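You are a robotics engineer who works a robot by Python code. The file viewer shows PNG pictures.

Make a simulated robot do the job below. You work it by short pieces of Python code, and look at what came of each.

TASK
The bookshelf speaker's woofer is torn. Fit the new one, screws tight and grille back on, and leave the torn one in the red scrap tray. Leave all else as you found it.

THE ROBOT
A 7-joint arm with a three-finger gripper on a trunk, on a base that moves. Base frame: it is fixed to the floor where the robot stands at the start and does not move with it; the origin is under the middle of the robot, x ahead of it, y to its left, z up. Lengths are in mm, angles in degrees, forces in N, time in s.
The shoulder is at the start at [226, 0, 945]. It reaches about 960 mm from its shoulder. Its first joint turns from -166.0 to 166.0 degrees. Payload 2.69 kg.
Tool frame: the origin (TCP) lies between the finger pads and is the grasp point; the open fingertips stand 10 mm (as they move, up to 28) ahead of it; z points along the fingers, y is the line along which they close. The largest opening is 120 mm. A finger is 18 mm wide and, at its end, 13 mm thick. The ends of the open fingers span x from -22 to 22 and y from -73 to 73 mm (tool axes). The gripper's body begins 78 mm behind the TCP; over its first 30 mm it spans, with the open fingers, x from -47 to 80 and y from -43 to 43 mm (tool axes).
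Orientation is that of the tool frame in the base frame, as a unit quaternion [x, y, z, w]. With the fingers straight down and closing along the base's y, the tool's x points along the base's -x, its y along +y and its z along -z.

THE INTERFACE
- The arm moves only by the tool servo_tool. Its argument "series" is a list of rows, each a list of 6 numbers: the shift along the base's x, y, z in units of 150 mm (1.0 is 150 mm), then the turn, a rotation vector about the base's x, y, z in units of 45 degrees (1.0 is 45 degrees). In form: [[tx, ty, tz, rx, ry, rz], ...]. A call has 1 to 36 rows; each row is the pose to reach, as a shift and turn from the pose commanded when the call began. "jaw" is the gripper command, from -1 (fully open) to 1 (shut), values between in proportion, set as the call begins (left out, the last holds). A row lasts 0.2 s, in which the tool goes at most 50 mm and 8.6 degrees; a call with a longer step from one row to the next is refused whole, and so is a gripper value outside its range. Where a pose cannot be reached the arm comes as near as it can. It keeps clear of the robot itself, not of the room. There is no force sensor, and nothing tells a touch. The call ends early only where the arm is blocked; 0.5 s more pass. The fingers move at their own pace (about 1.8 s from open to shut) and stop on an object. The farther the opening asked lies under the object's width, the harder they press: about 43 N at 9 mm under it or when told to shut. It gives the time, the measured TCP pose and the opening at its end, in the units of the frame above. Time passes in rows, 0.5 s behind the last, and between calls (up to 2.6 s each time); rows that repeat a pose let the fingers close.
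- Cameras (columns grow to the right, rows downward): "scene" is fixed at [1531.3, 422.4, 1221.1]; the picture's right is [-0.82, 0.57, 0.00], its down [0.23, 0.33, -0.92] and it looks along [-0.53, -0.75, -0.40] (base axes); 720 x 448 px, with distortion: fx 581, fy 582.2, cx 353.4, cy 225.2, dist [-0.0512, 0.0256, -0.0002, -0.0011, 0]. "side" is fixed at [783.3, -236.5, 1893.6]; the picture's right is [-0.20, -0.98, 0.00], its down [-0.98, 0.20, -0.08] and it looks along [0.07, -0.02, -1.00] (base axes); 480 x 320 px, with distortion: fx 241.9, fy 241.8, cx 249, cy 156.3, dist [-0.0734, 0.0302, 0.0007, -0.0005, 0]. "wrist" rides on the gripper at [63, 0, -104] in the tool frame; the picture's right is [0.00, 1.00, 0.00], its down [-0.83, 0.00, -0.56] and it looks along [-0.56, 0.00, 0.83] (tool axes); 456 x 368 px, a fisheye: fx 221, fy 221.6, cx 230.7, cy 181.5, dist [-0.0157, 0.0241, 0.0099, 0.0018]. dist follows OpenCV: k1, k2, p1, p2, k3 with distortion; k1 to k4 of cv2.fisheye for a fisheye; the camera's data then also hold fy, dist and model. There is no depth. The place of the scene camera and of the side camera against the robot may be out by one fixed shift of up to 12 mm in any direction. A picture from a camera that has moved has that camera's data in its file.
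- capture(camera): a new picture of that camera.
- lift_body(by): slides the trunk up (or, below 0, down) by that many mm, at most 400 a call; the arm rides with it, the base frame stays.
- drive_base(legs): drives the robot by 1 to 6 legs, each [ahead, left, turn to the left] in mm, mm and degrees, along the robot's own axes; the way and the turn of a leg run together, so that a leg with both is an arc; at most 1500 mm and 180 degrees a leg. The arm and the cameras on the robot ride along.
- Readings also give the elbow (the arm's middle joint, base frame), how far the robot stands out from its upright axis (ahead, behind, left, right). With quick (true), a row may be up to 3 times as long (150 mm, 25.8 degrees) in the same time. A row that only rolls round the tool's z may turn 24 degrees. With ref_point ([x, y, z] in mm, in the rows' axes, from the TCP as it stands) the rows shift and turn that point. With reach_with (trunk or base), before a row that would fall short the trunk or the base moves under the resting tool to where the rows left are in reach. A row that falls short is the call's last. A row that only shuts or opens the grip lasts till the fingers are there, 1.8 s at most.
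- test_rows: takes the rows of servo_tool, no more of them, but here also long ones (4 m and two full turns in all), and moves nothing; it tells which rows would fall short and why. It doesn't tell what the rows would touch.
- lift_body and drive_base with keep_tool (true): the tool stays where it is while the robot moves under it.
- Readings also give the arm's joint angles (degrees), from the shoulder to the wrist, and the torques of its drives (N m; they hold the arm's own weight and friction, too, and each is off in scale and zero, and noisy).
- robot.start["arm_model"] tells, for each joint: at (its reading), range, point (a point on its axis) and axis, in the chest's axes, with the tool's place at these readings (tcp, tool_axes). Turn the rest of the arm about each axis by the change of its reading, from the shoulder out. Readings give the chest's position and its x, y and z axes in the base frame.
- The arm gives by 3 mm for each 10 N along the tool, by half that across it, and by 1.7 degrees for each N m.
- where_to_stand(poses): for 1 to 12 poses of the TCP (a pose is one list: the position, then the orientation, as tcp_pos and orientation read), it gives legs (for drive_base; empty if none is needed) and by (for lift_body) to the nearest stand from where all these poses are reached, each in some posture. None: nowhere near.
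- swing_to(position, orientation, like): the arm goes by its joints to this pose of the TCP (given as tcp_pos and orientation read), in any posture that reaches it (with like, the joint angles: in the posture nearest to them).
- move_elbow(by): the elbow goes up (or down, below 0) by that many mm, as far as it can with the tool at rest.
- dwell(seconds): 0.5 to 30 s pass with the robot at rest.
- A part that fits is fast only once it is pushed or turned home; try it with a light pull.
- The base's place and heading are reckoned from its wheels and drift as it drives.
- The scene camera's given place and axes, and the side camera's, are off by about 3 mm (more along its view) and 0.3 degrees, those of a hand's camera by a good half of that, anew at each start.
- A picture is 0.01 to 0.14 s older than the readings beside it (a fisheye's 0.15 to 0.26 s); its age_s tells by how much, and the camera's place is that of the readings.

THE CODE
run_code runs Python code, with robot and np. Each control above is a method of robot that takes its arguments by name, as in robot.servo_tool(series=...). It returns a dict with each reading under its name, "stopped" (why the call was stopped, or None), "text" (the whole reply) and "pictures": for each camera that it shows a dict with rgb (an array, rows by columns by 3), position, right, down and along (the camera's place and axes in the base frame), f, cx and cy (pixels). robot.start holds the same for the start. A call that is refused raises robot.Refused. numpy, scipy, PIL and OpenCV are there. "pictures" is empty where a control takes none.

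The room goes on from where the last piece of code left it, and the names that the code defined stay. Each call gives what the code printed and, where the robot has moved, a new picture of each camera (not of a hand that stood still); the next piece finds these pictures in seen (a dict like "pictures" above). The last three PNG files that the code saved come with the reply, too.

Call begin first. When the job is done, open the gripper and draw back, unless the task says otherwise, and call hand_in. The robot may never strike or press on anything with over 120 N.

Request:
begin()

```text
The code runs in /workdir/runs/start0.
time_s: 0.0
tcp_pos: [340.2, -414.9, 918.0]
orientation: [0.0, 1.0, 0.0, 0.0]
grip_width: 120.2
joint angles: [14.7, 113.2, 73.9, 108.4, 62.8, 96.8, 52.0]
joint torques: [0.43, 19.68, -7.66, -4.45, -0.14, 0.15, -0.02]
elbow: [534.4, -114.6, 1094.6]
trunk travel left (down, up): [-522.0, 92.0]
robot x, y, heading: [2.9, -1.6, -0.1]
stands out: [610.0, 306.0, 306.0, 497.0]
chest position: [126.7, -0.0, 944.3]
chest axes: [[1.0, 0.0, 0.0], [0.0, 1.0, 0.0], [0.0, 0.0, 1.0]]
at 0 s; pictures: scene, wrist, side
```

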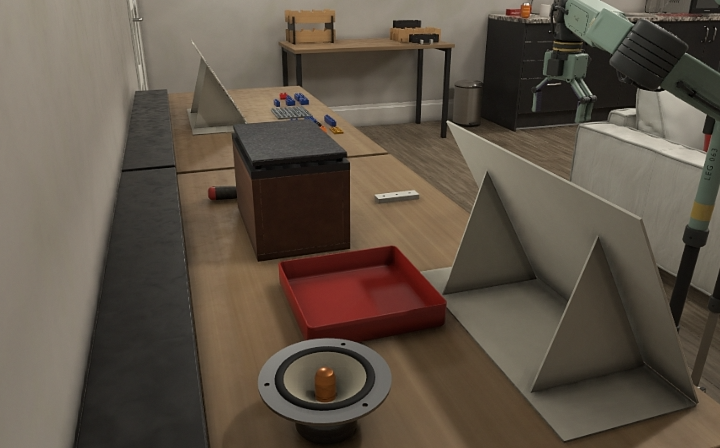

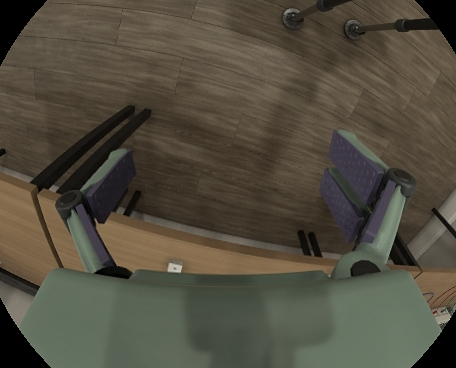

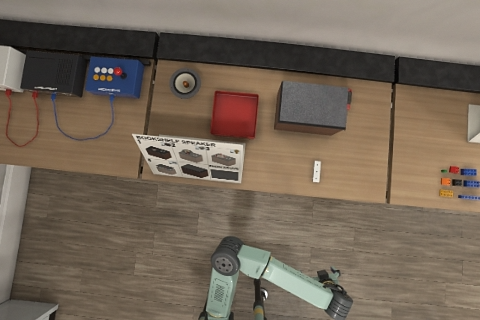

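```python
from PIL import Image
import cv2, json
s=robot.start
for k,v in s.items():
    if k!='pictures': print(k, v)
for c,p in s['pictures'].items():
    print(c,{k:v for k,v in p.items() if k!='rgb'})
def save(img,name,box=None,sc=2):
    im=Image.fromarray(img)
    if box: im=im.crop(box)
    im=im.resize((int(im.width*sc),int(im.height*sc)),Image.LANCZOS)
    im.save(name)
save(s['pictures']['side']['rgb'],'a.png',(120,50,400,220),5)
save(s['pictures']['scene']['rgb'],'b.png',(180,90,480,448),3.5)
```

```text
stopped None
text time_s: 0.0
tcp_pos: [340.2, -414.9, 918.0]
orientation: [0.0, 1.0, 0.0, 0.0]
grip_width: 120.2
joint angles: [14.7, 113.2, 73.9, 108.4, 62.8, 96.8, 52.0]
joint torques: [0.43, 19.68, -7.66, -4.45, -0.14, 0.15, -0.02]
elbow: [534.4, -114.6, 1094.6]
trunk travel left (down, up): [-522.0, 92.0]
robot x, y, heading: [2.9, -1.6, -0.1]
stands out: [610.0, 306.0, 306.0, 497.0]
chest position: [126.7, -0.0, 944.3]
chest axes: [[1.0, 0.0, 0.0], [0.0, 1.0, 0.0], [0.0, 0.0, 1.0]]
time_s 0.0
tcp_pos [340.2, -414.9, 918.0]
orientation [0.0, 1.0, 0.0, 0.0]
grip_width 120.2
joint angles [14.7, 113.2, 73.9, 108.4, 62.8, 96.8, 52.0]
joint torques [0.43, 19.68, -7.66, -4.45, -0.14, 0.15, -0.02]
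elbow [534.4, -114.6, 1094.6]
trunk travel left (down, up) [-522.0, 92.0]
robot x, y, heading [2.9, -1.6, -0.1]
stands out [610.0, 306.0, 306.0, 497.0]
chest position [126.7, -0.0, 944.3]
chest axes [[1.0, 0.0, 0.0], [0.0, 1.0, 0.0], [0.0, 0.0, 1.0]]
arm_model {'at': [14.65, 113.16, 73.89, 108.37, 62.8, 96.77, 52.04], 'range': [[-164.0, 164.0], [-66.0, 124.0], [-147.0, 147.0], [2.0, 147.0], [-164.0, 164.0], [-115.0, 115.0], [-172.0, 172.0]], 'point': [[100.0, 0.0, 100.0], [100.0, 0.0, 0.0], [196.1, -25.1, 42.5], [407.9, -115.5, 150.6], [363.4, -223.5, 180.2], [213.8, -415.1, 209.2], [213.8, -415.1, 139.2]], 'axis': [[0.0, 0.0, -1.0], [-0.253, -0.9675, 0.0], [0.8895, -0.2326, 0.3933], [0.2954, -0.3641, -0.8833], [-0.6111, -0.7826, 0.1182], [0.7882, -0.6155, -0.0001], [-0.0003, -0.0002, -1.0]], 'slides': [False, False, False, False, False, False, False], 'tcp': [213.7, -415.2, -26.2], 'tool_axes': [[-1.0, 0.0005, 0.0003], [0.0005, 1.0, -0.0002], [-0.0003, -0.0002, -1.0]]}
scene {'position': array([1531.3,  422.4, 1221.1]), 'right': array([-0.8186,  0.5743,  0.    ]), 'down': array([ 0.2283,  0.3254, -0.9176]), 'along': array([-0.527 , -0.7512, -0.3974]), 'f': 581.0, 'cx': 353.4, 'cy': 225.2, 'fy': 582.2, 'dist': array([-0.0512,  0.0256, -0.0002, -0.0011,  0.    ]), 'model': 'radial', 'age_s': 0.113}
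wrist {'position': array([ 277. , -416.5, 1023.4]), 'right': array([-0.0044,  1.    , -0.0017]), 'down': array([0.8309, 0.0046, 0.5564]), 'along': array([ 0.5564,  0.001 , -0.8309]), 'f': 221.0, 'cx': 230.7, 'cy': 181.5, 'fy': 221.6, 'dist': array([-0.0157,  0.0241,  0.0099,  0.0018]), 'model': 'fisheye', 'age_s': 0.18}
side {'position': array([ 783.3, -236.5, 1893.6]), 'right': array([-0.1994, -0.9799,  0.    ]), 'down': array([-0.9771,  0.1988, -0.0761]), 'along': array([ 0.0745, -0.0152, -0.9971]), 'f': 241.9, 'cx': 249.0, 'cy': 156.3, 'fy': 241.8, 'dist': array([-0.0734,  0.0302,  0.0007, -0.0005,  0.    ]), 'model': 'radial', 'age_s': 0.119}
at 0 s; pictures: a.png, b.png
```

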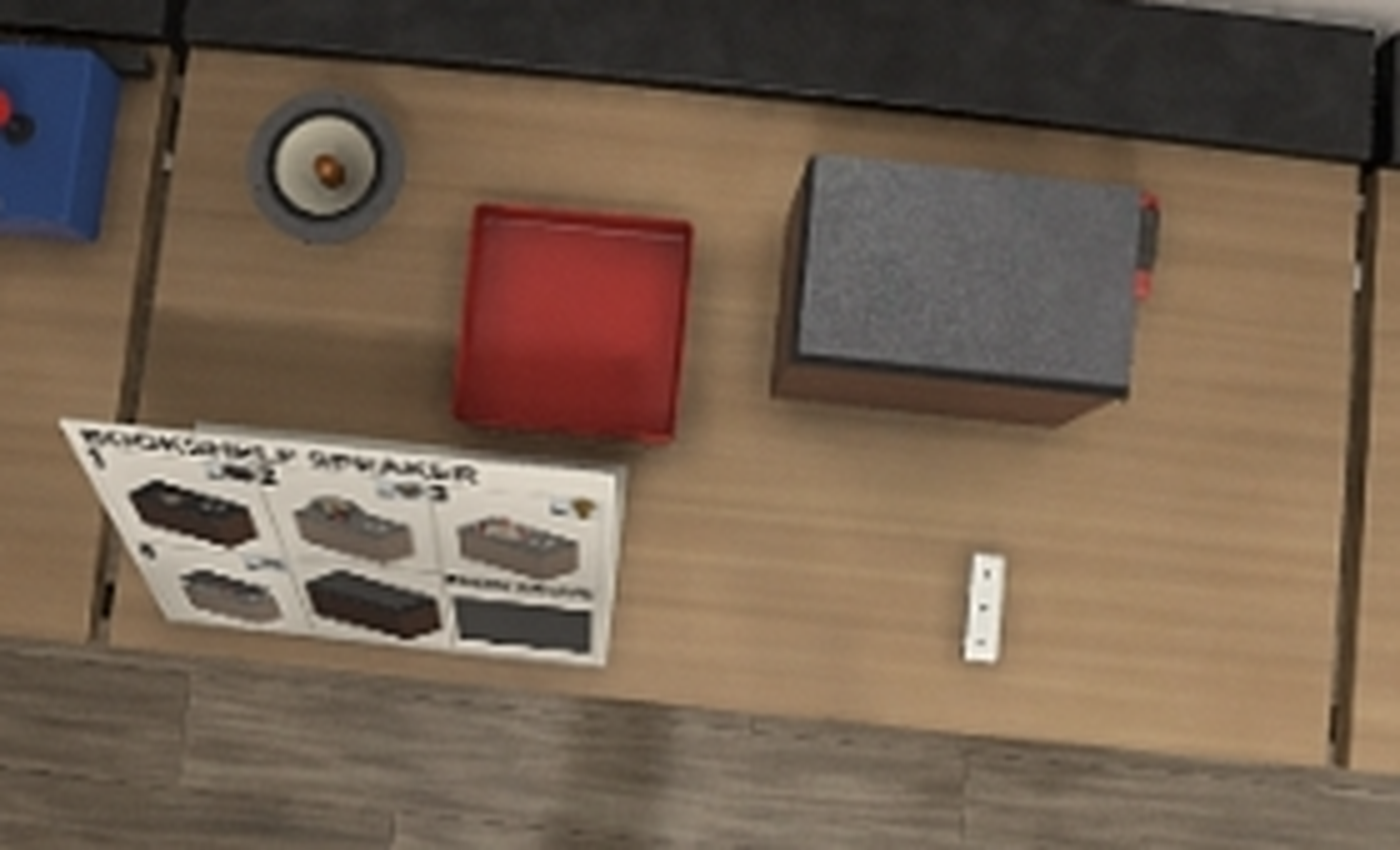

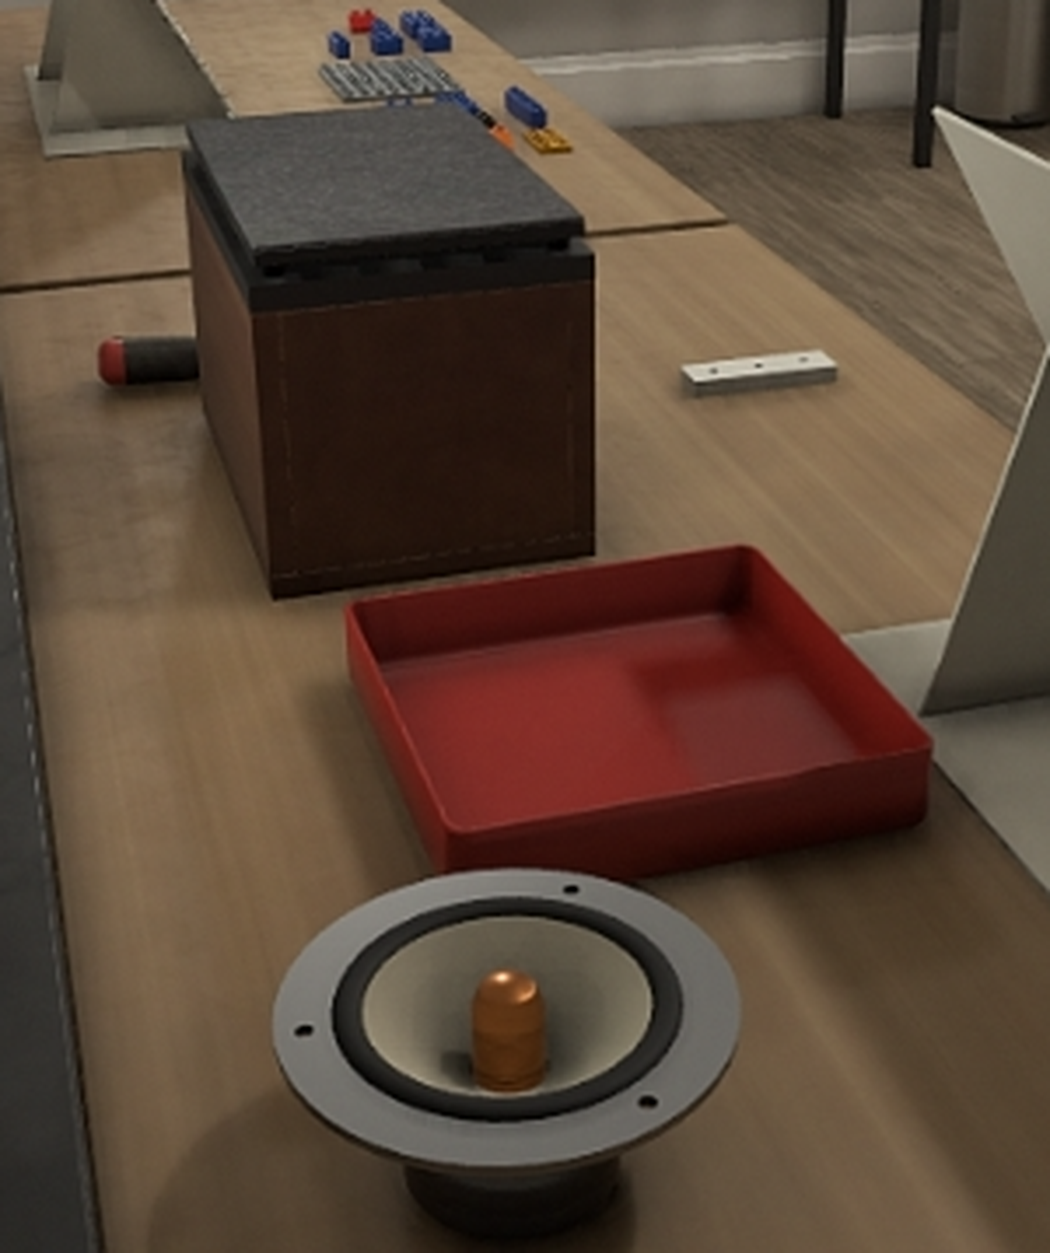

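```python
from scipy.spatial.transform import Rotation as Rot
from scipy.optimize import least_squares
def Kmat(p): return np.array([[p['f'],0,p['cx']],[0,p.get('fy',p['f']),p['cy']],[0,0,1.]])
def Rcam(p):
    M=np.array([p['right'],p['down'],p['along']],float).T
    U,_,Vt=np.linalg.svd(M); return U@Vt
def ray(p,uv):
    pts=np.array(uv,float).reshape(-1,1,2)
    if p['model']=='fisheye':
        n=cv2.fisheye.undistortPoints(pts,Kmat(p),np.array(p['dist'],float))
    else:
        n=cv2.undistortPoints(pts,Kmat(p),np.array(p['dist'],float))
    n=n.reshape(-1,2); d=np.c_[n,np.ones(len(n))]@Rcam(p).T
    d/=np.linalg.norm(d,axis=1)[:,None]
    return d if np.ndim(uv)>1 else d[0]
def proj(p,X):
    X2=np.array(X,float).reshape(-1,3); c=(X2-p['position'])@Rcam(p)
    if p['model']=='fisheye':
        r=np.hypot(c[:,0],c[:,1]); th=np.arctan2(r,c[:,2]); k=p['dist']
        td=th*(1+k[0]*th**2+k[1]*th**4+k[2]*th**6+k[3]*th**8)
        sc=td/np.maximum(r,1e-9)
        uv=np.c_[p['f']*c[:,0]*sc+p['cx'],p['fy']*c[:,1]*sc+p['cy']]
    else:
        uv=cv2.projectPoints(c.reshape(-1,1,3),np.zeros(3),np.zeros(3),Kmat(p),np.array(p['dist'],float))[0].reshape(-1,2)
    return uv if np.ndim(X)>1 else uv[0]
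def onz(p,uv,z):
    d=ray(p,uv); o=np.array(p['position'])
    if d.ndim==1: return o+d*(z-o[2])/d[2]
    return o+d*((z-o[2])/d[:,2])[:,None]
def tri(obs):
    A=np.zeros((3,3));b=np.zeros(3)
    for p,uv in obs:
        d=ray(p,uv);M=np.eye(3)-np.outer(d,d);A+=M;b+=M@p['position']
    X=np.linalg.solve(A,b)
    return X,[np.round(proj(p,X)-uv,1) for p,uv in obs]
np.set_printoptions(precision=1,suppress=True,linewidth=160)
S0=s['pictures']['scene'];D0=s['pictures']['side']
fa=lambda x,y:(120+(x+.5)/5-.5,50+(y+.5)/5-.5)
fb=lambda x,y:(180+(x+.5)/3.5-.5,90+(y+.5)/3.5-.5)
for n,a,b in [('grille far-left',(813,155),(253,250)),('grille near-left',(797,355),(584,216)),('grille far-right',(1140,188),(188,124)),('grille near-right',(1128,388),(455,105)),
 ('box bottom near-left',(772,395),(594,553)),('rack mid',(984,607),(758,365)),('plug',(328,170),(507,975)),('tray fl',(477,205),(448,832)),('tray nr',(672,442),(750,546)),('tray fr',(693,224),(348,605)),('board tr',(617,475),(935,110)),('driver end',(1150,192),(100,360))]:
    print(n,*tri([(D0,fa(*a)),(S0,fb(*b))]))
print('board tl',*tri([(D0,fa(62,420)),(S0,(641,218))]))
for uv in [(110,648),(1335,768),(1360,165),(188,48)]:
    print(onz(D0,fa(*uv),750))
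```

```text
grille far-left [1132.8 -446.6  932.2] [array([-0.2,  0.5]), array([-1.1, -0.4])]
grille near-left [ 971.9 -398.1  933.2] [array([-0.1,  0.2]), array([-0.6, -0.2])]
grille far-right [1051.8 -706.9  932. ] [array([-0.4,  1. ]), array([-2. , -0.9])]
grille near-right [ 892.1 -658.5  929.9] [array([-0.3,  0.5]), array([-1. , -0.3])]
box bottom near-left [ 972.4 -395.3  747.2] [array([-0.5,  0.8]), array([-2.3, -0.6])]
rack mid [ 734.1 -549.   757.3] [array([-0.4,  0.7]), array([-1.6, -0.3])]
plug [1252.8  -31.1  817. ] [array([-0.,  0.]), array([-0.2, -0. ])]
tray fl [1202.3 -157.   784.5] [array([-0.2,  0.3]), array([-1.3, -0.3])]
tray nr [ 944.3 -292.3  782.8] [array([-0.1,  0.2]), array([-0.6, -0.1])]
tray fr [1142.  -352.4  783.4] [array([-0.3,  0.7]), array([-2. , -0.6])]
board tr [ 894.  -234.7 1008.7] [array([-0.5,  0.7]), array([-2. , -0.3])]
driver end [1091.2 -796.5  764. ] [array([-0.6,  1.4]), array([-2.9, -1.2])]
board tl [1019.6  165.4 1009.9] [array([-0.6,  0.4]), array([-3. ,  0.2])]
[863.7 270.  750. ]
[ 517.2 -854.4  750. ]
[ 1089.3 -1026.9   750. ]
[1437.5   98.3  750. ]
at 0 s; pictures: none, as the robot has not moved
```

```python
TH=-17.1
RT=Rot.from_euler('z',TH,degrees=True)
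def W(u,v=None,z=None):
    a=np.array(u,float) if v is None else np.array([u,v,z],float)
    return RT.apply(a)
def T(X): return RT.inv().apply(np.array(X,float))
DOWN=Rot.from_quat([0,1,0,0])
def ori(yaw=0,pitch=0,roll=0):
    # table frame: yaw about z, pitch>0 tilts the fingers forward (along yaw direction)
    return RT*Rot.from_euler('z',yaw,degrees=True)*Rot.from_euler('y',-pitch,degrees=True)*Rot.from_euler('x',roll,degrees=True)*DOWN
st={'r':s,'p':np.array(s['tcp_pos']),'R':Rot.from_quat(s['orientation'])}
def upd(r,sync=True):
    st['r']=r
    if sync:
        st['p']=np.array(r['tcp_pos'],float); st['R']=Rot.from_quat(r['orientation'])
    return r
def show(r=None):
    r=r or st['r']
    R=RT.inv()*Rot.from_quat(r['orientation'])*DOWN.inv()
    print('t',r['time_s'],'T',T(r['tcp_pos']),'ypr',R.as_euler('ZYX',degrees=True)*[1,-1,1],'grip',r['grip_width'],'stopped',r['stopped'])
    print('   q',r['joint angles'],'tau',r['joint torques'],'elbowT',T(r['elbow']))
def rows_for(way,step=40,astep=7.5):
    p0,R0=st['p'],st['R']; out=[]; pa,Ra=p0,R0
    for pb,Rb in way:
        dv=(Rb*Ra.inv()).as_rotvec()
        n=max(1,int(np.ceil(np.linalg.norm(pb-pa)/step-1e-6)),int(np.ceil(np.degrees(np.linalg.norm(dv))/astep-1e-6)))
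        for i in range(1,n+1):
            out.append((pa+(pb-pa)*i/n,Rot.from_rotvec(dv*i/n)*Ra))
        pa,Ra=pb,Rb
    return out
def ser(poses):
    return [[float(x) for x in np.r_[(p-st['p'])/150,np.degrees((R*st['R'].inv()).as_rotvec())/45]] for p,R in poses]
def run(poses,jaw=None,**kw):
    while poses:
        k=0
        while k<min(36,len(poses)) and (poses[k][1]*st['R'].inv()).magnitude()<np.radians(170): k+=1
        ch,poses=poses[:k],poses[k:]
        a=dict(series=ser(ch),**kw)
        if jaw is not None: a['jaw']=jaw
        r=robot.servo_tool(**a); st['r']=r
        if r['stopped']:
            print('STOPPED',r['stopped']); upd(r); return r
        st['p'],st['R']=ch[-1]
    return r
def go(pT=None,R=None,step=40,astep=7.5,jaw=None,hold=0,**kw):
    p=st['p'] if pT is None else W(pT); R=st['R'] if R is None else R
    poses=rows_for([(p,R)],step,astep)+[(p,R)]*hold
    return run(poses,jaw,**kw)
def test(pT,R):
    r=robot.test_rows(series=ser(rows_for([(W(pT),R)],80,15))); return r['text']
def cap(c): return robot.capture(camera=c)['pictures'][c]
r=upd(robot.lift_body(by=80)); show()
r=upd(robot.drive_base(legs=[[0,0,-17.0]])); print(r['text'])
print(test([640,250,1050],ori(0,20)))
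```

```text
t 1.6 T [ 447.6 -296.3  997.4] ypr [17.1 -0.   0. ] grip 120.2 stopped None
   q [14.6, 113.3, 73.8, 108.2, 62.6, 96.8, 52.1] tau [0.28, 20.41, -7.92, -4.74, -0.23, 0.29, -0.06] elbowT [ 542.2   45.8 1174. ]
time_s: 3.0
tcp_pos: [204.9, -496.1, 998.4]
orientation: [0.146, 0.989, 0.0, 0.0]
grip_width: 120.2
joint angles: [14.7, 113.4, 73.9, 108.2, 62.6, 96.8, 52.1]
joint torques: [0.02, 19.12, -7.94, -4.31, -0.08, -0.02, -0.07]
elbow: [477.8, -266.7, 1176.2]
trunk travel left (down, up): [-600.0, 13.0]
robot x, y, heading: [-1.2, -1.3, -16.6]
stands out: [610.0, 306.0, 306.0, 497.0]
chest position: [120.2, -34.7, 1022.6]
chest axes: [[0.9573, -0.2891, -0.0001], [0.2891, 0.9573, -0.0001], [0.0001, 0.0001, 1.0]]
every row is in reach
at 3 s; pictures: scene, wrist, side
```

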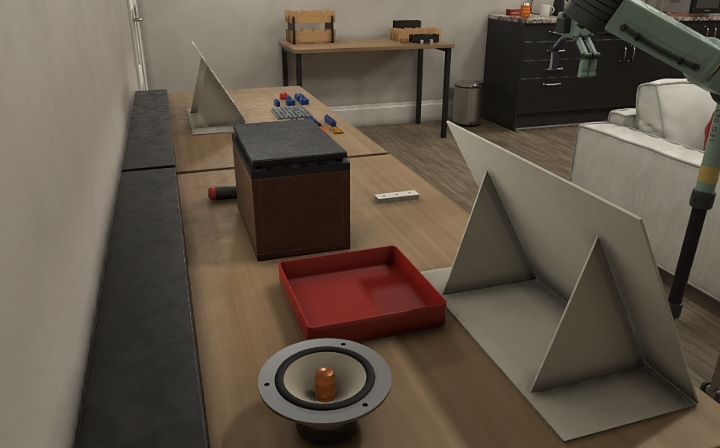

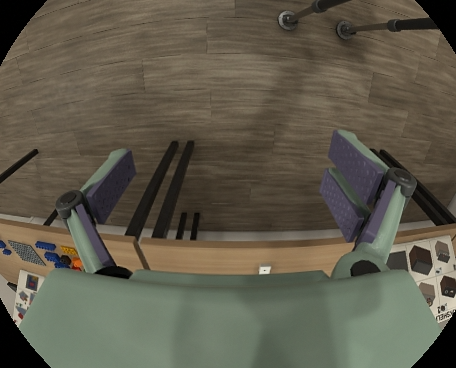

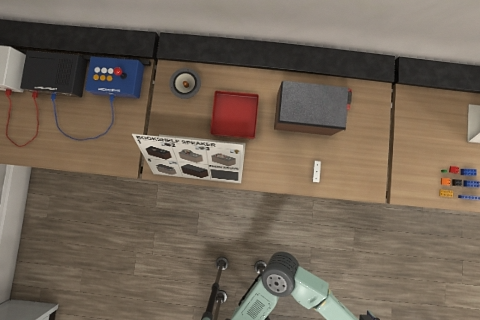

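```python
go([560,-200,1000],ori(0,10)); r=go([700,250,960],ori(0,26),hold=1); show()
def rect(p,c,ex,ey,w,h,sc,name=None):
    # orthographic rectification of a plane (table frame): c centre, ex right, ey down
    xs=(np.arange(int(w*sc))-w*sc/2+.5)/sc; ys=(np.arange(int(h*sc))-h*sc/2+.5)/sc
    X,Y=np.meshgrid(xs,ys)
    P=np.array(c,float)+X[...,None]*np.array(ex,float)+Y[...,None]*np.array(ey,float)
    uv=proj(p,W(P.reshape(-1,3))).reshape(X.shape+(2,)).astype(np.float32)
    im=cv2.remap(p['rgb'],uv[...,0],uv[...,1],cv2.INTER_CUBIC)
    if name: Image.fromarray(im).save(name)
    return im
w=cap('wrist')
rect(w,[850,248,880],[0,-1,0],[-0.507,0,-0.862],460,340,3,'a.png')
```

```text
t 8.1 T [700.  253.1 958.5] ypr [-0.3 25.8  0.1] grip 120.2 stopped None
   q [-86.0, 89.2, 66.6, 109.6, 93.0, 88.5, 157.5] tau [-0.07, 23.46, -8.74, -1.2, 0.34, -0.94, -0.05] elbowT [ 283.5  359.1 1032.8]
at 8 s; pictures: scene, wrist, side, a.png
```

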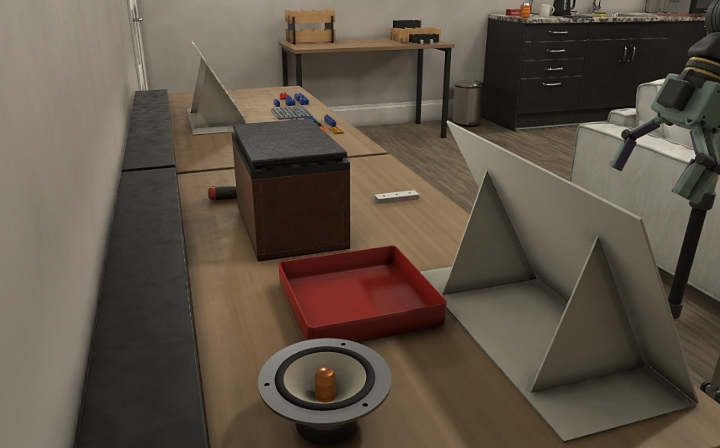

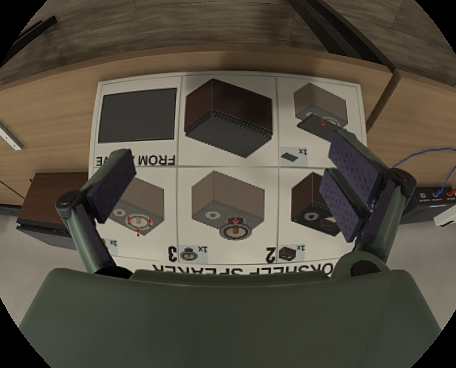

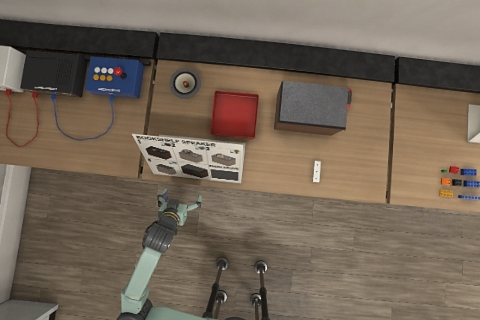

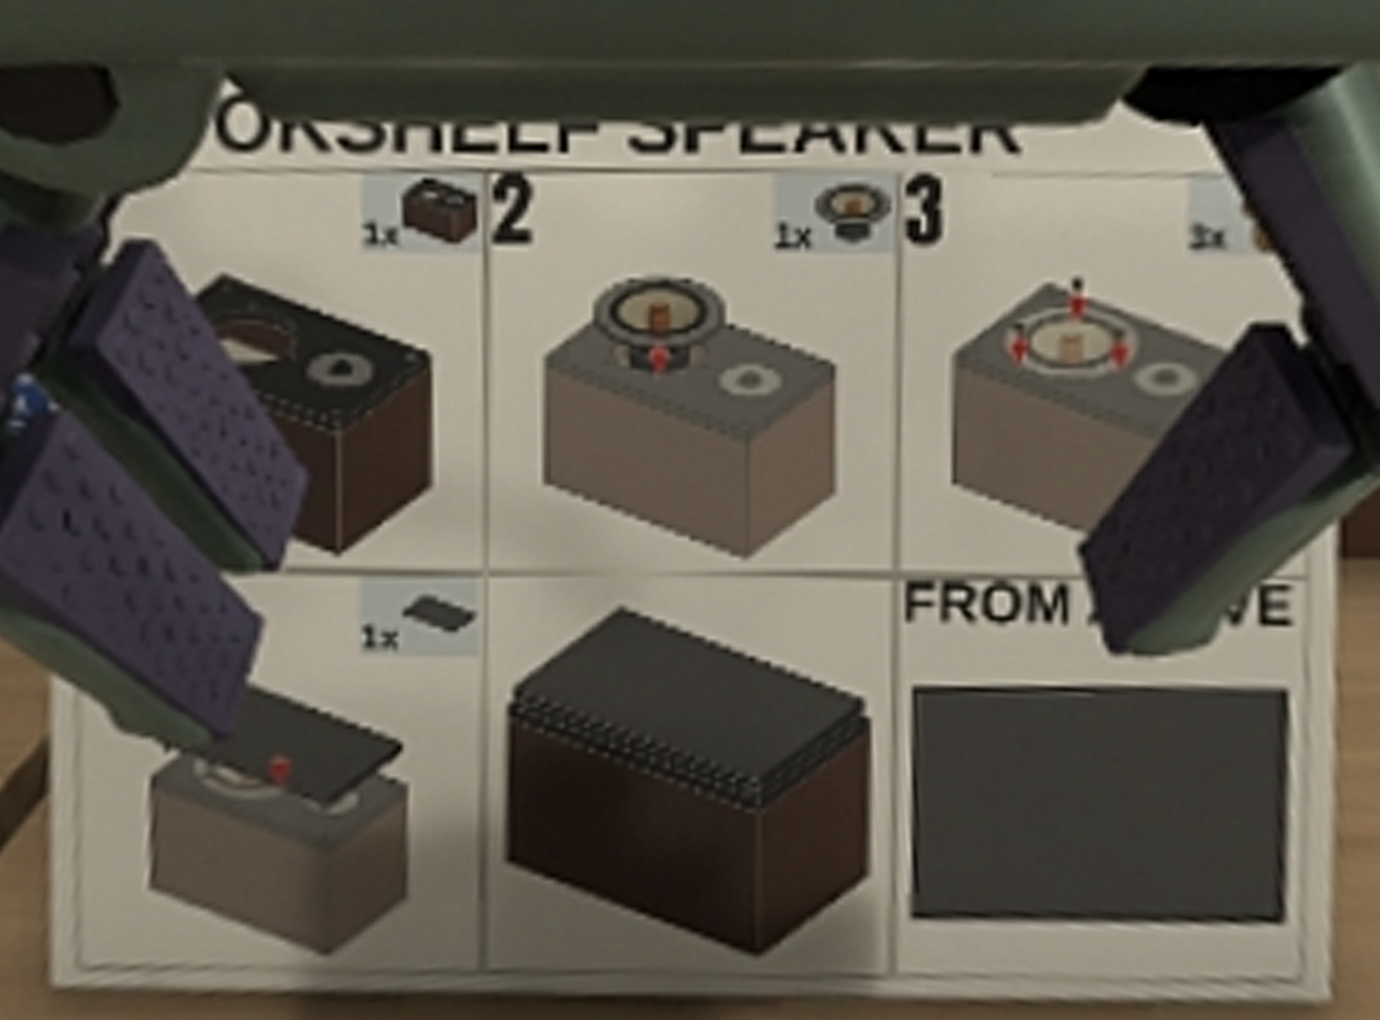

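```python
go([790,100,985],ori(0,26),hold=1); w1=cap('wrist')
a=rect(w1,[880,110,930],[0,-1,0],[-0.507,0,-0.862],180,170,5)
go([790,380,985],ori(0,26),hold=1); w2=cap('wrist')
b=rect(w2,[880,385,930],[0,-1,0],[-0.507,0,-0.862],180,170,5)
go([730,380,885],ori(0,26),hold=1); w3=cap('wrist')
c=rect(w3,[815,385,820],[0,-1,0],[-0.507,0,-0.862],180,170,5)
Image.fromarray(np.hstack([a,b])).save('a.png');Image.fromarray(c).save('b.png')
go([640,250,1000],ori(0,10)); show()
```

```text
t 14.1 T [640.  196.3 998.3] ypr [ 0.1 10.4  0.4] grip 120.2 stopped None
   q [-84.3, 102.6, 66.4, 110.5, 74.9, 98.2, 149.4] tau [0.53, 20.38, -8.31, -3.6, 0.09, -0.13, -0.04] elbowT [ 289.1  345.4 1111.6]
at 14 s; pictures: scene, wrist, side, a.png, b.png
```

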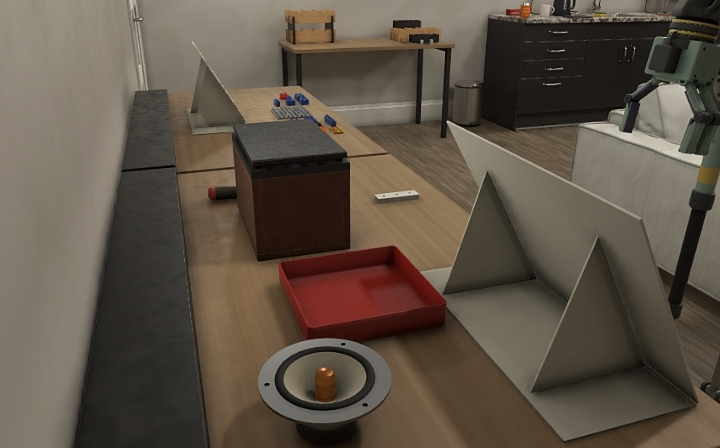

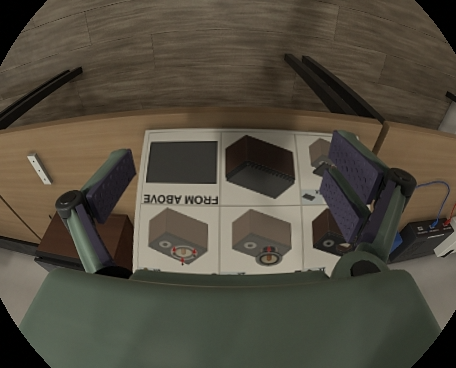

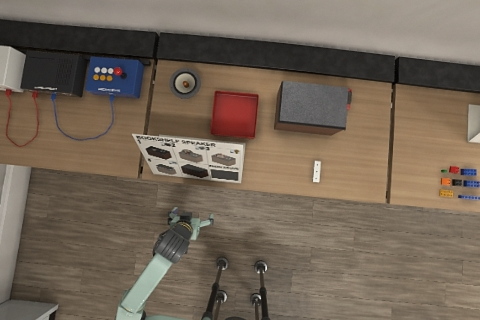

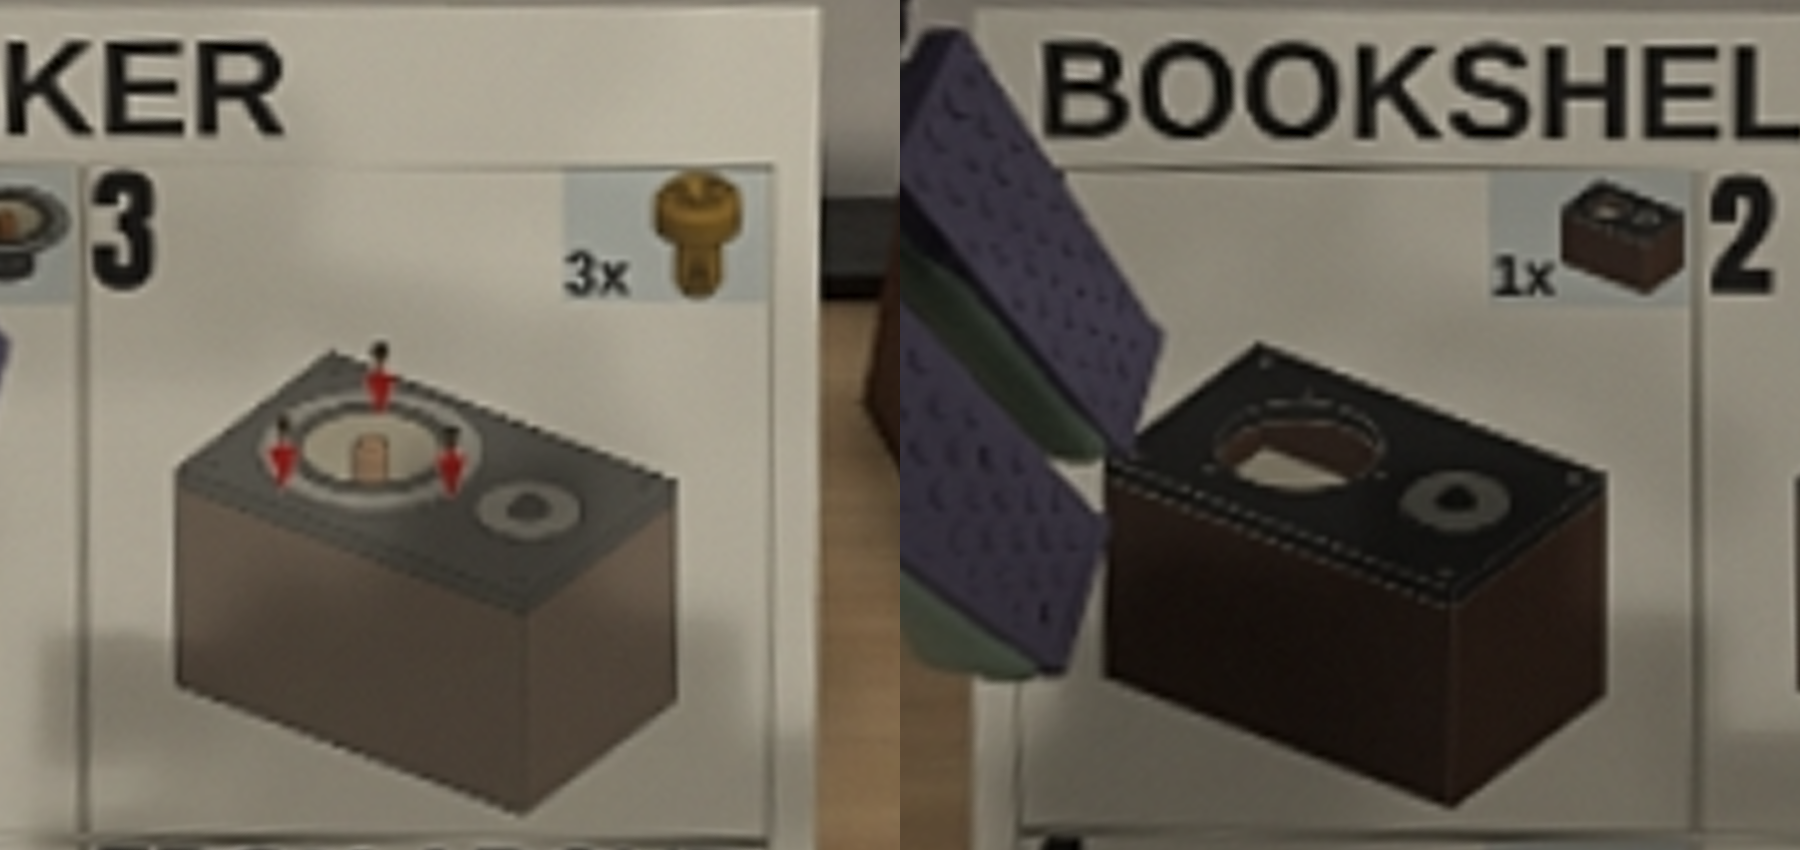

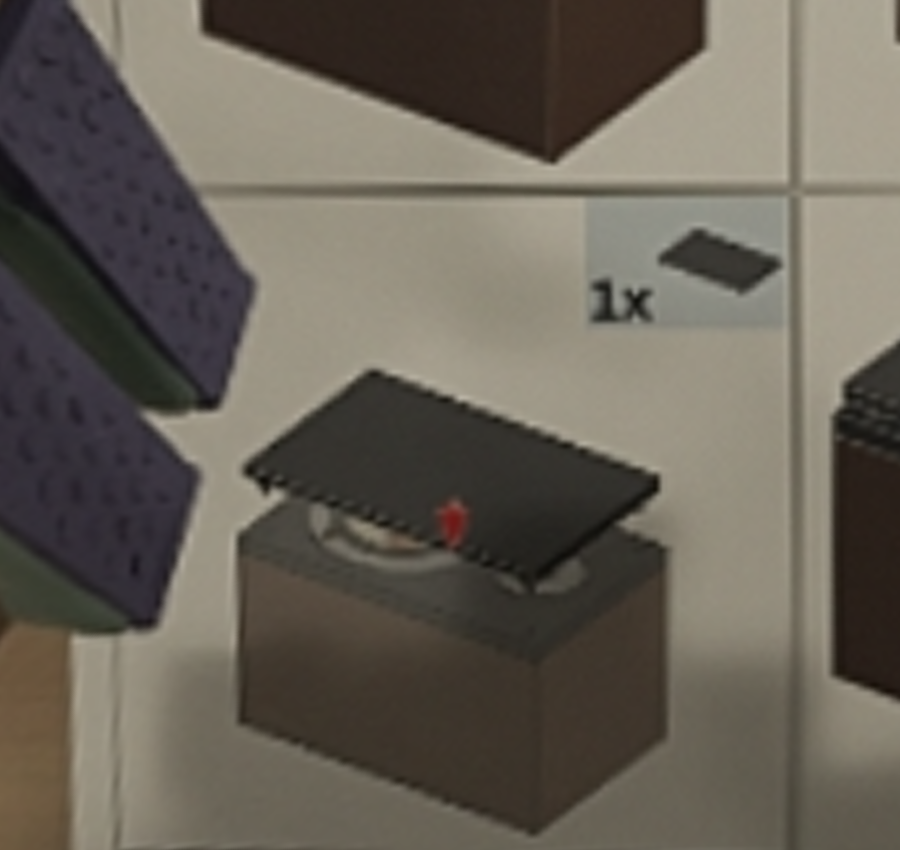

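```python
print(st['r']['text']); upd(st['r'])
def run(poses,jaw=None,tol=6,**kw):
    while poses:
        k=0
        while k<min(36,len(poses)) and (poses[k][1]*st['R'].inv()).magnitude()<np.radians(170): k+=1
        ch,poses=poses[:k],poses[k:]
        a=dict(series=ser(ch),**kw)
        if jaw is not None: a['jaw']=jaw
        r=robot.servo_tool(**a); st['r']=r
        if r['stopped']:
            upd(r); show(r); raise RuntimeError('STOPPED '+r['text'])
        st['p'],st['R']=ch[-1]
        e=np.linalg.norm(st['p']-r['tcp_pos']); ea=np.degrees((st['R']*Rot.from_quat(r['orientation']).inv()).magnitude())
        extra=[l for l in r['text'].split('\n') if l.split(':')[0] not in KEYS]
        if extra: print('NOTE',extra)
        if e>tol or ea>4:
            show(r); raise RuntimeError('OFF by %.1f mm %.1f deg'%(e,ea))
    return r
KEYS=[l.split(':')[0] for l in s['text'].split('\n')]
go([600,0,1050],ori(0,20)); show()
r=upd(robot.drive_base(legs=[[220,-230,0]])); print(r['text']); show()
```

```text
time_s: 14.1
tcp_pos: [669.4, -0.6, 998.3]
orientation: [0.147, 0.985, -0.01, 0.09]
grip_width: 120.2
joint angles: [-84.3, 102.6, 66.4, 110.5, 74.9, 98.2, 149.4]
joint torques: [0.53, 20.38, -8.31, -3.6, 0.09, -0.13, -0.04]
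elbow: [377.9, 245.1, 1111.6]
joints allow a turn about the tool's z of: [20.0, -100.0]
trunk travel left (down, up): [-600.0, 13.0]
robot x, y, heading: [-1.2, -1.3, -16.6]
stands out: [672.0, 306.0, 414.0, 306.0]
chest position: [119.9, -36.5, 1021.0]
chest axes: [[0.9572, -0.2895, 0.0], [0.2895, 0.9572, -0.0002], [0.0, 0.0002, 1.0]]
NOTE ["joints allow a turn about the tool's z of: [60.0, -30.0]"]
t 15.8 T [ 600.9   -2.2 1051.6] ypr [-0.  19.6 -0.2] grip 120.2 stopped None
   q [-72.2, 112.6, 55.0, 126.3, 68.2, 92.7, 117.2] tau [-0.01, 14.87, -5.87, -6.33, 0.4, -0.37, -0.04] elbowT [ 347.5  298.5 1179.4]
time_s: 18.3
tcp_pos: [721.2, -464.1, 1050.9]
orientation: [0.15, 0.974, -0.027, 0.168]
grip_width: 120.2
joint angles: [-72.3, 112.6, 55.1, 126.3, 68.2, 92.7, 117.3]
joint torques: [0.2, 14.72, -6.35, -5.55, 0.51, -0.42, -0.05]
elbow: [571.9, -98.4, 1182.5]
trunk travel left (down, up): [-599.0, 14.0]
robot x, y, heading: [148.1, -284.8, -17.2]
stands out: [626.0, 306.0, 369.0, 306.0]
chest position: [267.6, -319.6, 1022.1]
chest axes: [[0.9563, -0.2923, 0.0003], [0.2923, 0.9563, -0.0003], [-0.0002, 0.0003, 1.0]]
t 18.3 T [ 825.8 -231.5 1050.9] ypr [-0.4 19.6 -0.1] grip 120.2 stopped None
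   q [-72.3, 112.6, 55.1, 126.3, 68.2, 92.7, 117.3] tau [0.2, 14.72, -6.35, -5.55, 0.51, -0.42, -0.05] elbowT [ 575.6   74.1 1182.5]
at 18 s; pictures: scene, wrist, side
```

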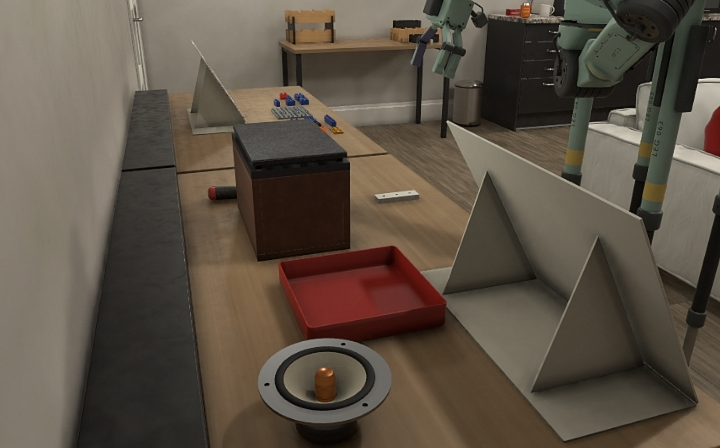

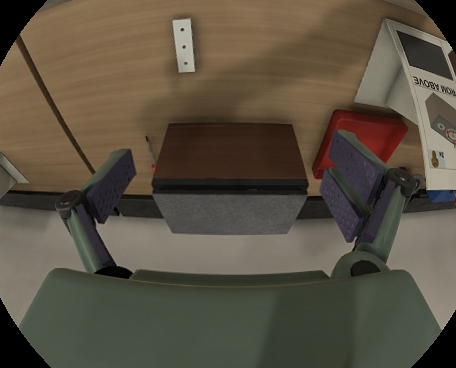

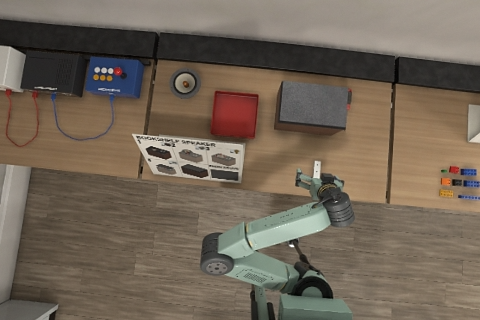

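```python
KEYS.append("joints allow a turn about the tool's z of")
print(test([1000,-231,917],ori(0,56)))
go([1000,-231,917],ori(0,56),hold=1); show()
wA=cap('wrist')
rect(wA,[1046,-231,915],[0,-1,0],[0,0,-1],320,100,5,'a.png')
```

```text
every row is in reach
t 20.0 T [1000.  -233.6  916.6] ypr [ 0.3 56.1 -0.3] grip 120.2 stopped None
   q [-65.4, 96.9, 88.1, 132.2, 138.3, 69.0, 100.5] tau [-0.04, 18.26, -8.65, -1.51, 1.31, -0.29, -0.05] elbowT [ 631.7   80.3 1067.3]
at 20 s; pictures: scene, wrist, side, a.png
```

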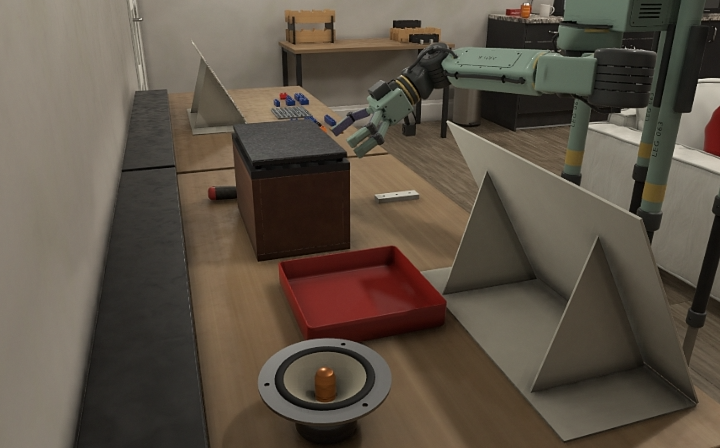

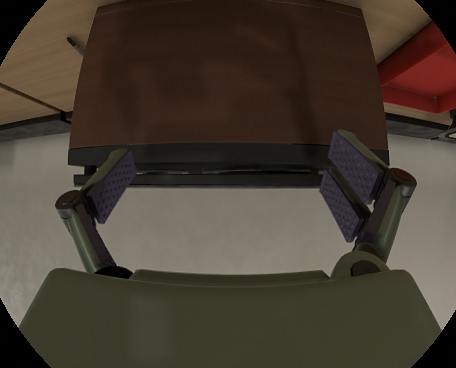

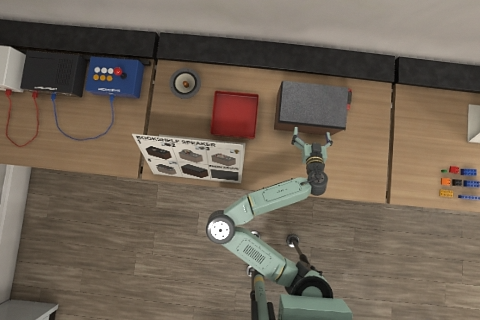

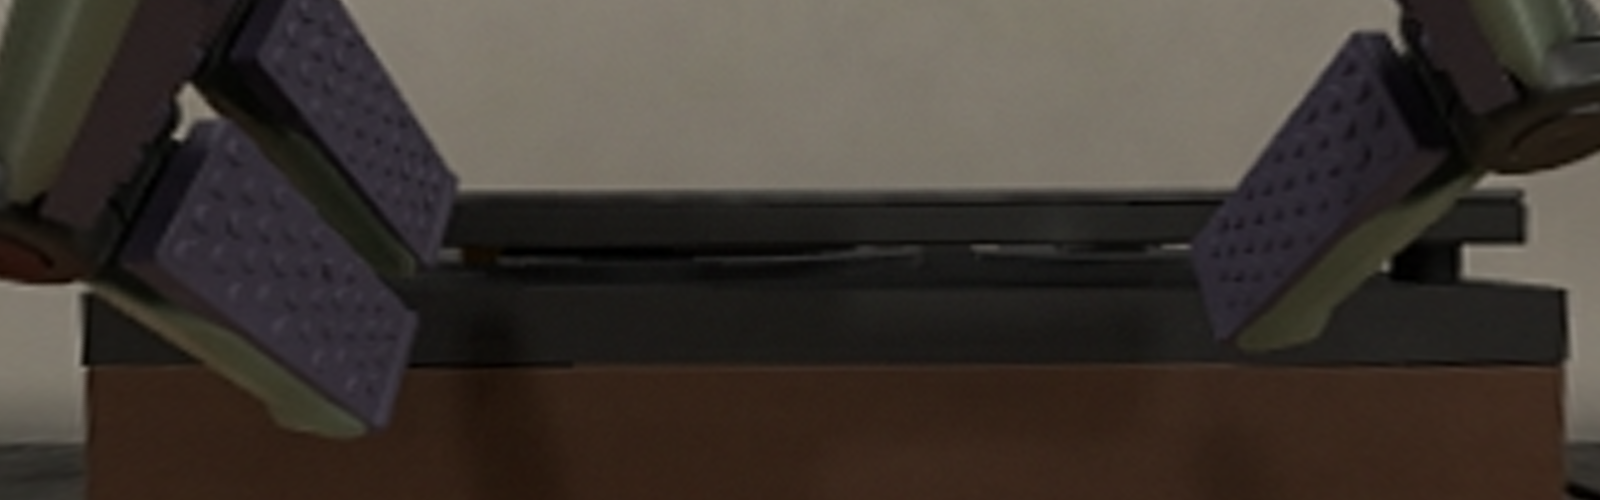

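```python
def crop(p,name,box,sc=5,gam=1.0):
    im=p['rgb']
    if gam!=1: im=(255*(im/255.)**gam).astype(np.uint8)
    im=Image.fromarray(im).crop(box); im=im.resize((int(im.width*sc),int(im.height*sc)),Image.BICUBIC)
    if name: im.save(name)
    return np.array(im)
def gm(im,g=0.6): return (255*(im/255.)**g).astype(np.uint8)
def sv(im,name,g=1.0): Image.fromarray(gm(im,g) if g!=1 else im).save(name)
go([1005,-360,912],ori(0,56),hold=2); show(); wB=cap('wrist')
go([1005,-110,912],ori(0,56),hold=2); show(); wC=cap('wrist')
a=crop(wB,None,(140,130,320,220),8,0.6); b=crop(wC,None,(140,130,320,220),8,0.6)
sv(np.vstack([a,b]),'a.png')
print(T(wB['position']),T(wC['position']))
```

```text
t 21.3 T [1005.8 -362.3  913.9] ypr [ 0.4 56.1 -0.2] grip 120.2 stopped None
   q [-42.8, 97.3, 90.1, 126.8, 140.4, 82.4, 89.6] tau [0.32, 20.43, -9.02, -1.4, 1.28, -0.04, -0.01] elbowT [ 734.8   -8.6 1069.7]
t 23.2 T [1004.5 -110.5  910.8] ypr [ 0.3 56.1 -0.3] grip 120.2 stopped None
   q [-82.2, 96.8, 90.0, 128.1, 133.7, 51.7, 114.5] tau [1.1, 19.73, -9.12, -1.56, 1.04, -0.62, -0.05] elbowT [ 534.8  123.2 1066.4]
[ 885.2 -363.3  918.9] [ 884.  -111.   916.4]
at 23 s; pictures: scene, wrist, side, a.png
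```

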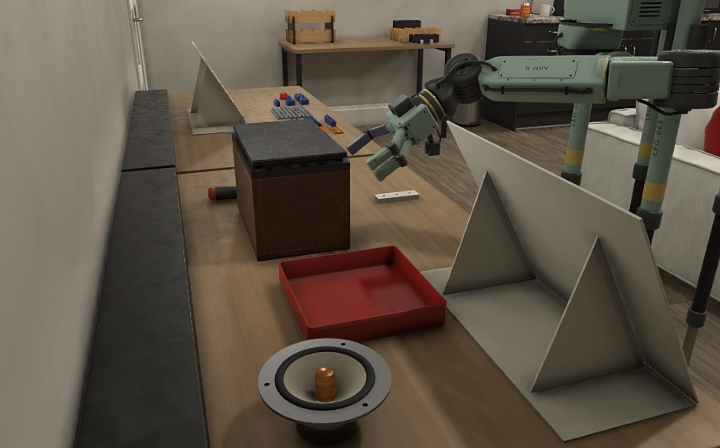

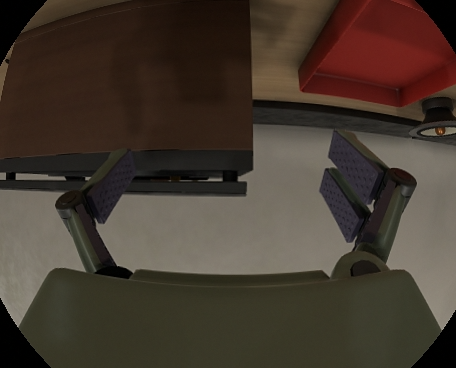

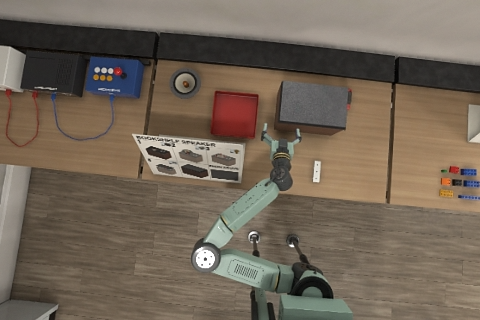

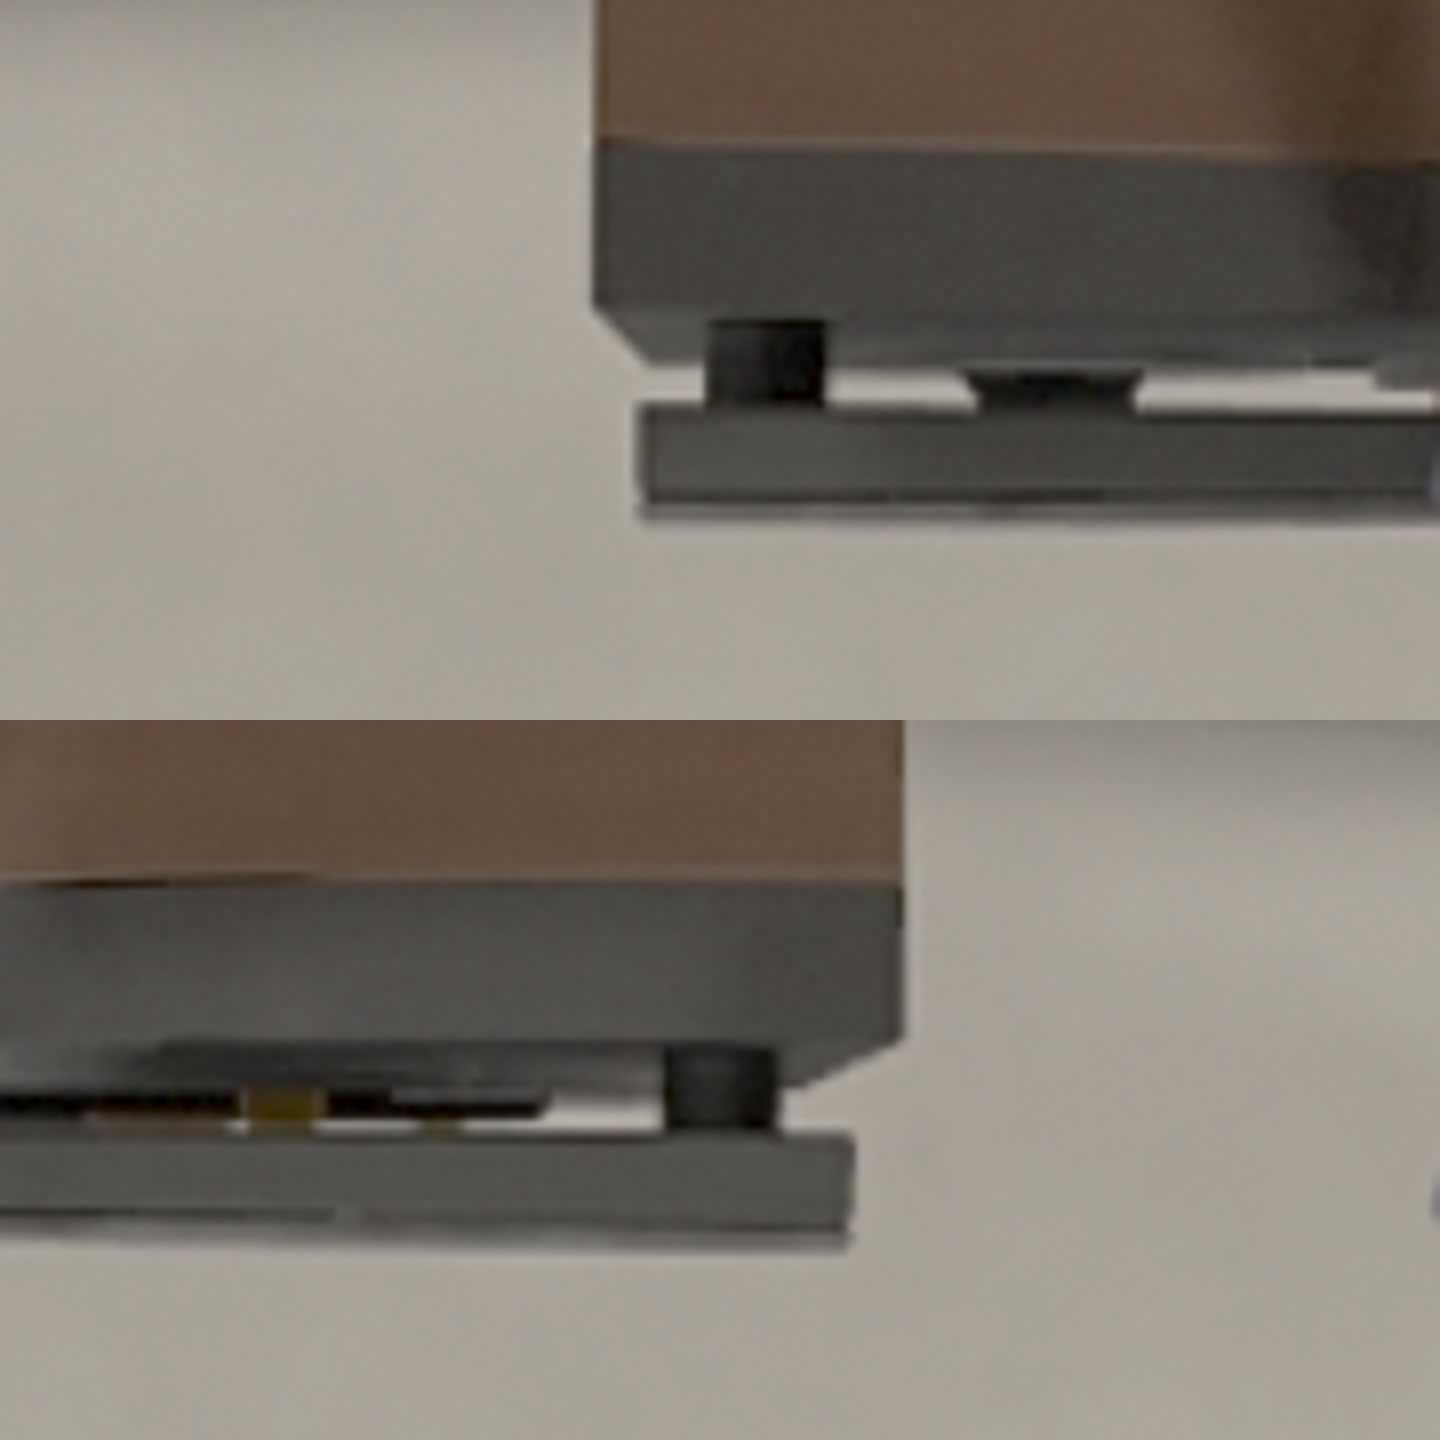

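```python
go([980,-231,960],ori(0,40))
r=robot.move_elbow(by=200); upd(r); show()
go([1060,-231,1030],ori(0,0),hold=2); show(); wD=cap('wrist')
crop(wD,'a.png',(0,0,456,290),3.2,0.7)
crop(wA,'b.png',(50,135,130,200),12,0.6)
```

```text
t 25.5 T [ 980.1 -235.5  960.3] ypr [-0.1 40.   0.1] grip 120.2 stopped None
   q [-66.8, 122.8, 86.3, 124.8, 99.9, 56.2, 107.8] tau [0.13, 15.94, -7.34, -5.35, 0.71, -0.36, 0.0] elbowT [ 602.8   35.8 1221.1]
t 27.5 T [1060.4 -227.8 1030.5] ypr [-0.1 -0.1 -0.1] grip 120.2 stopped None
   q [-32.8, 112.5, 85.0, 60.8, 72.1, 105.0, 148.8] tau [0.09, 30.42, -6.32, -2.56, 0.06, 0.01, -0.06] elbowT [ 745.7  -76.6 1162.1]
at 28 s; pictures: scene, wrist, side, a.png, b.png
```

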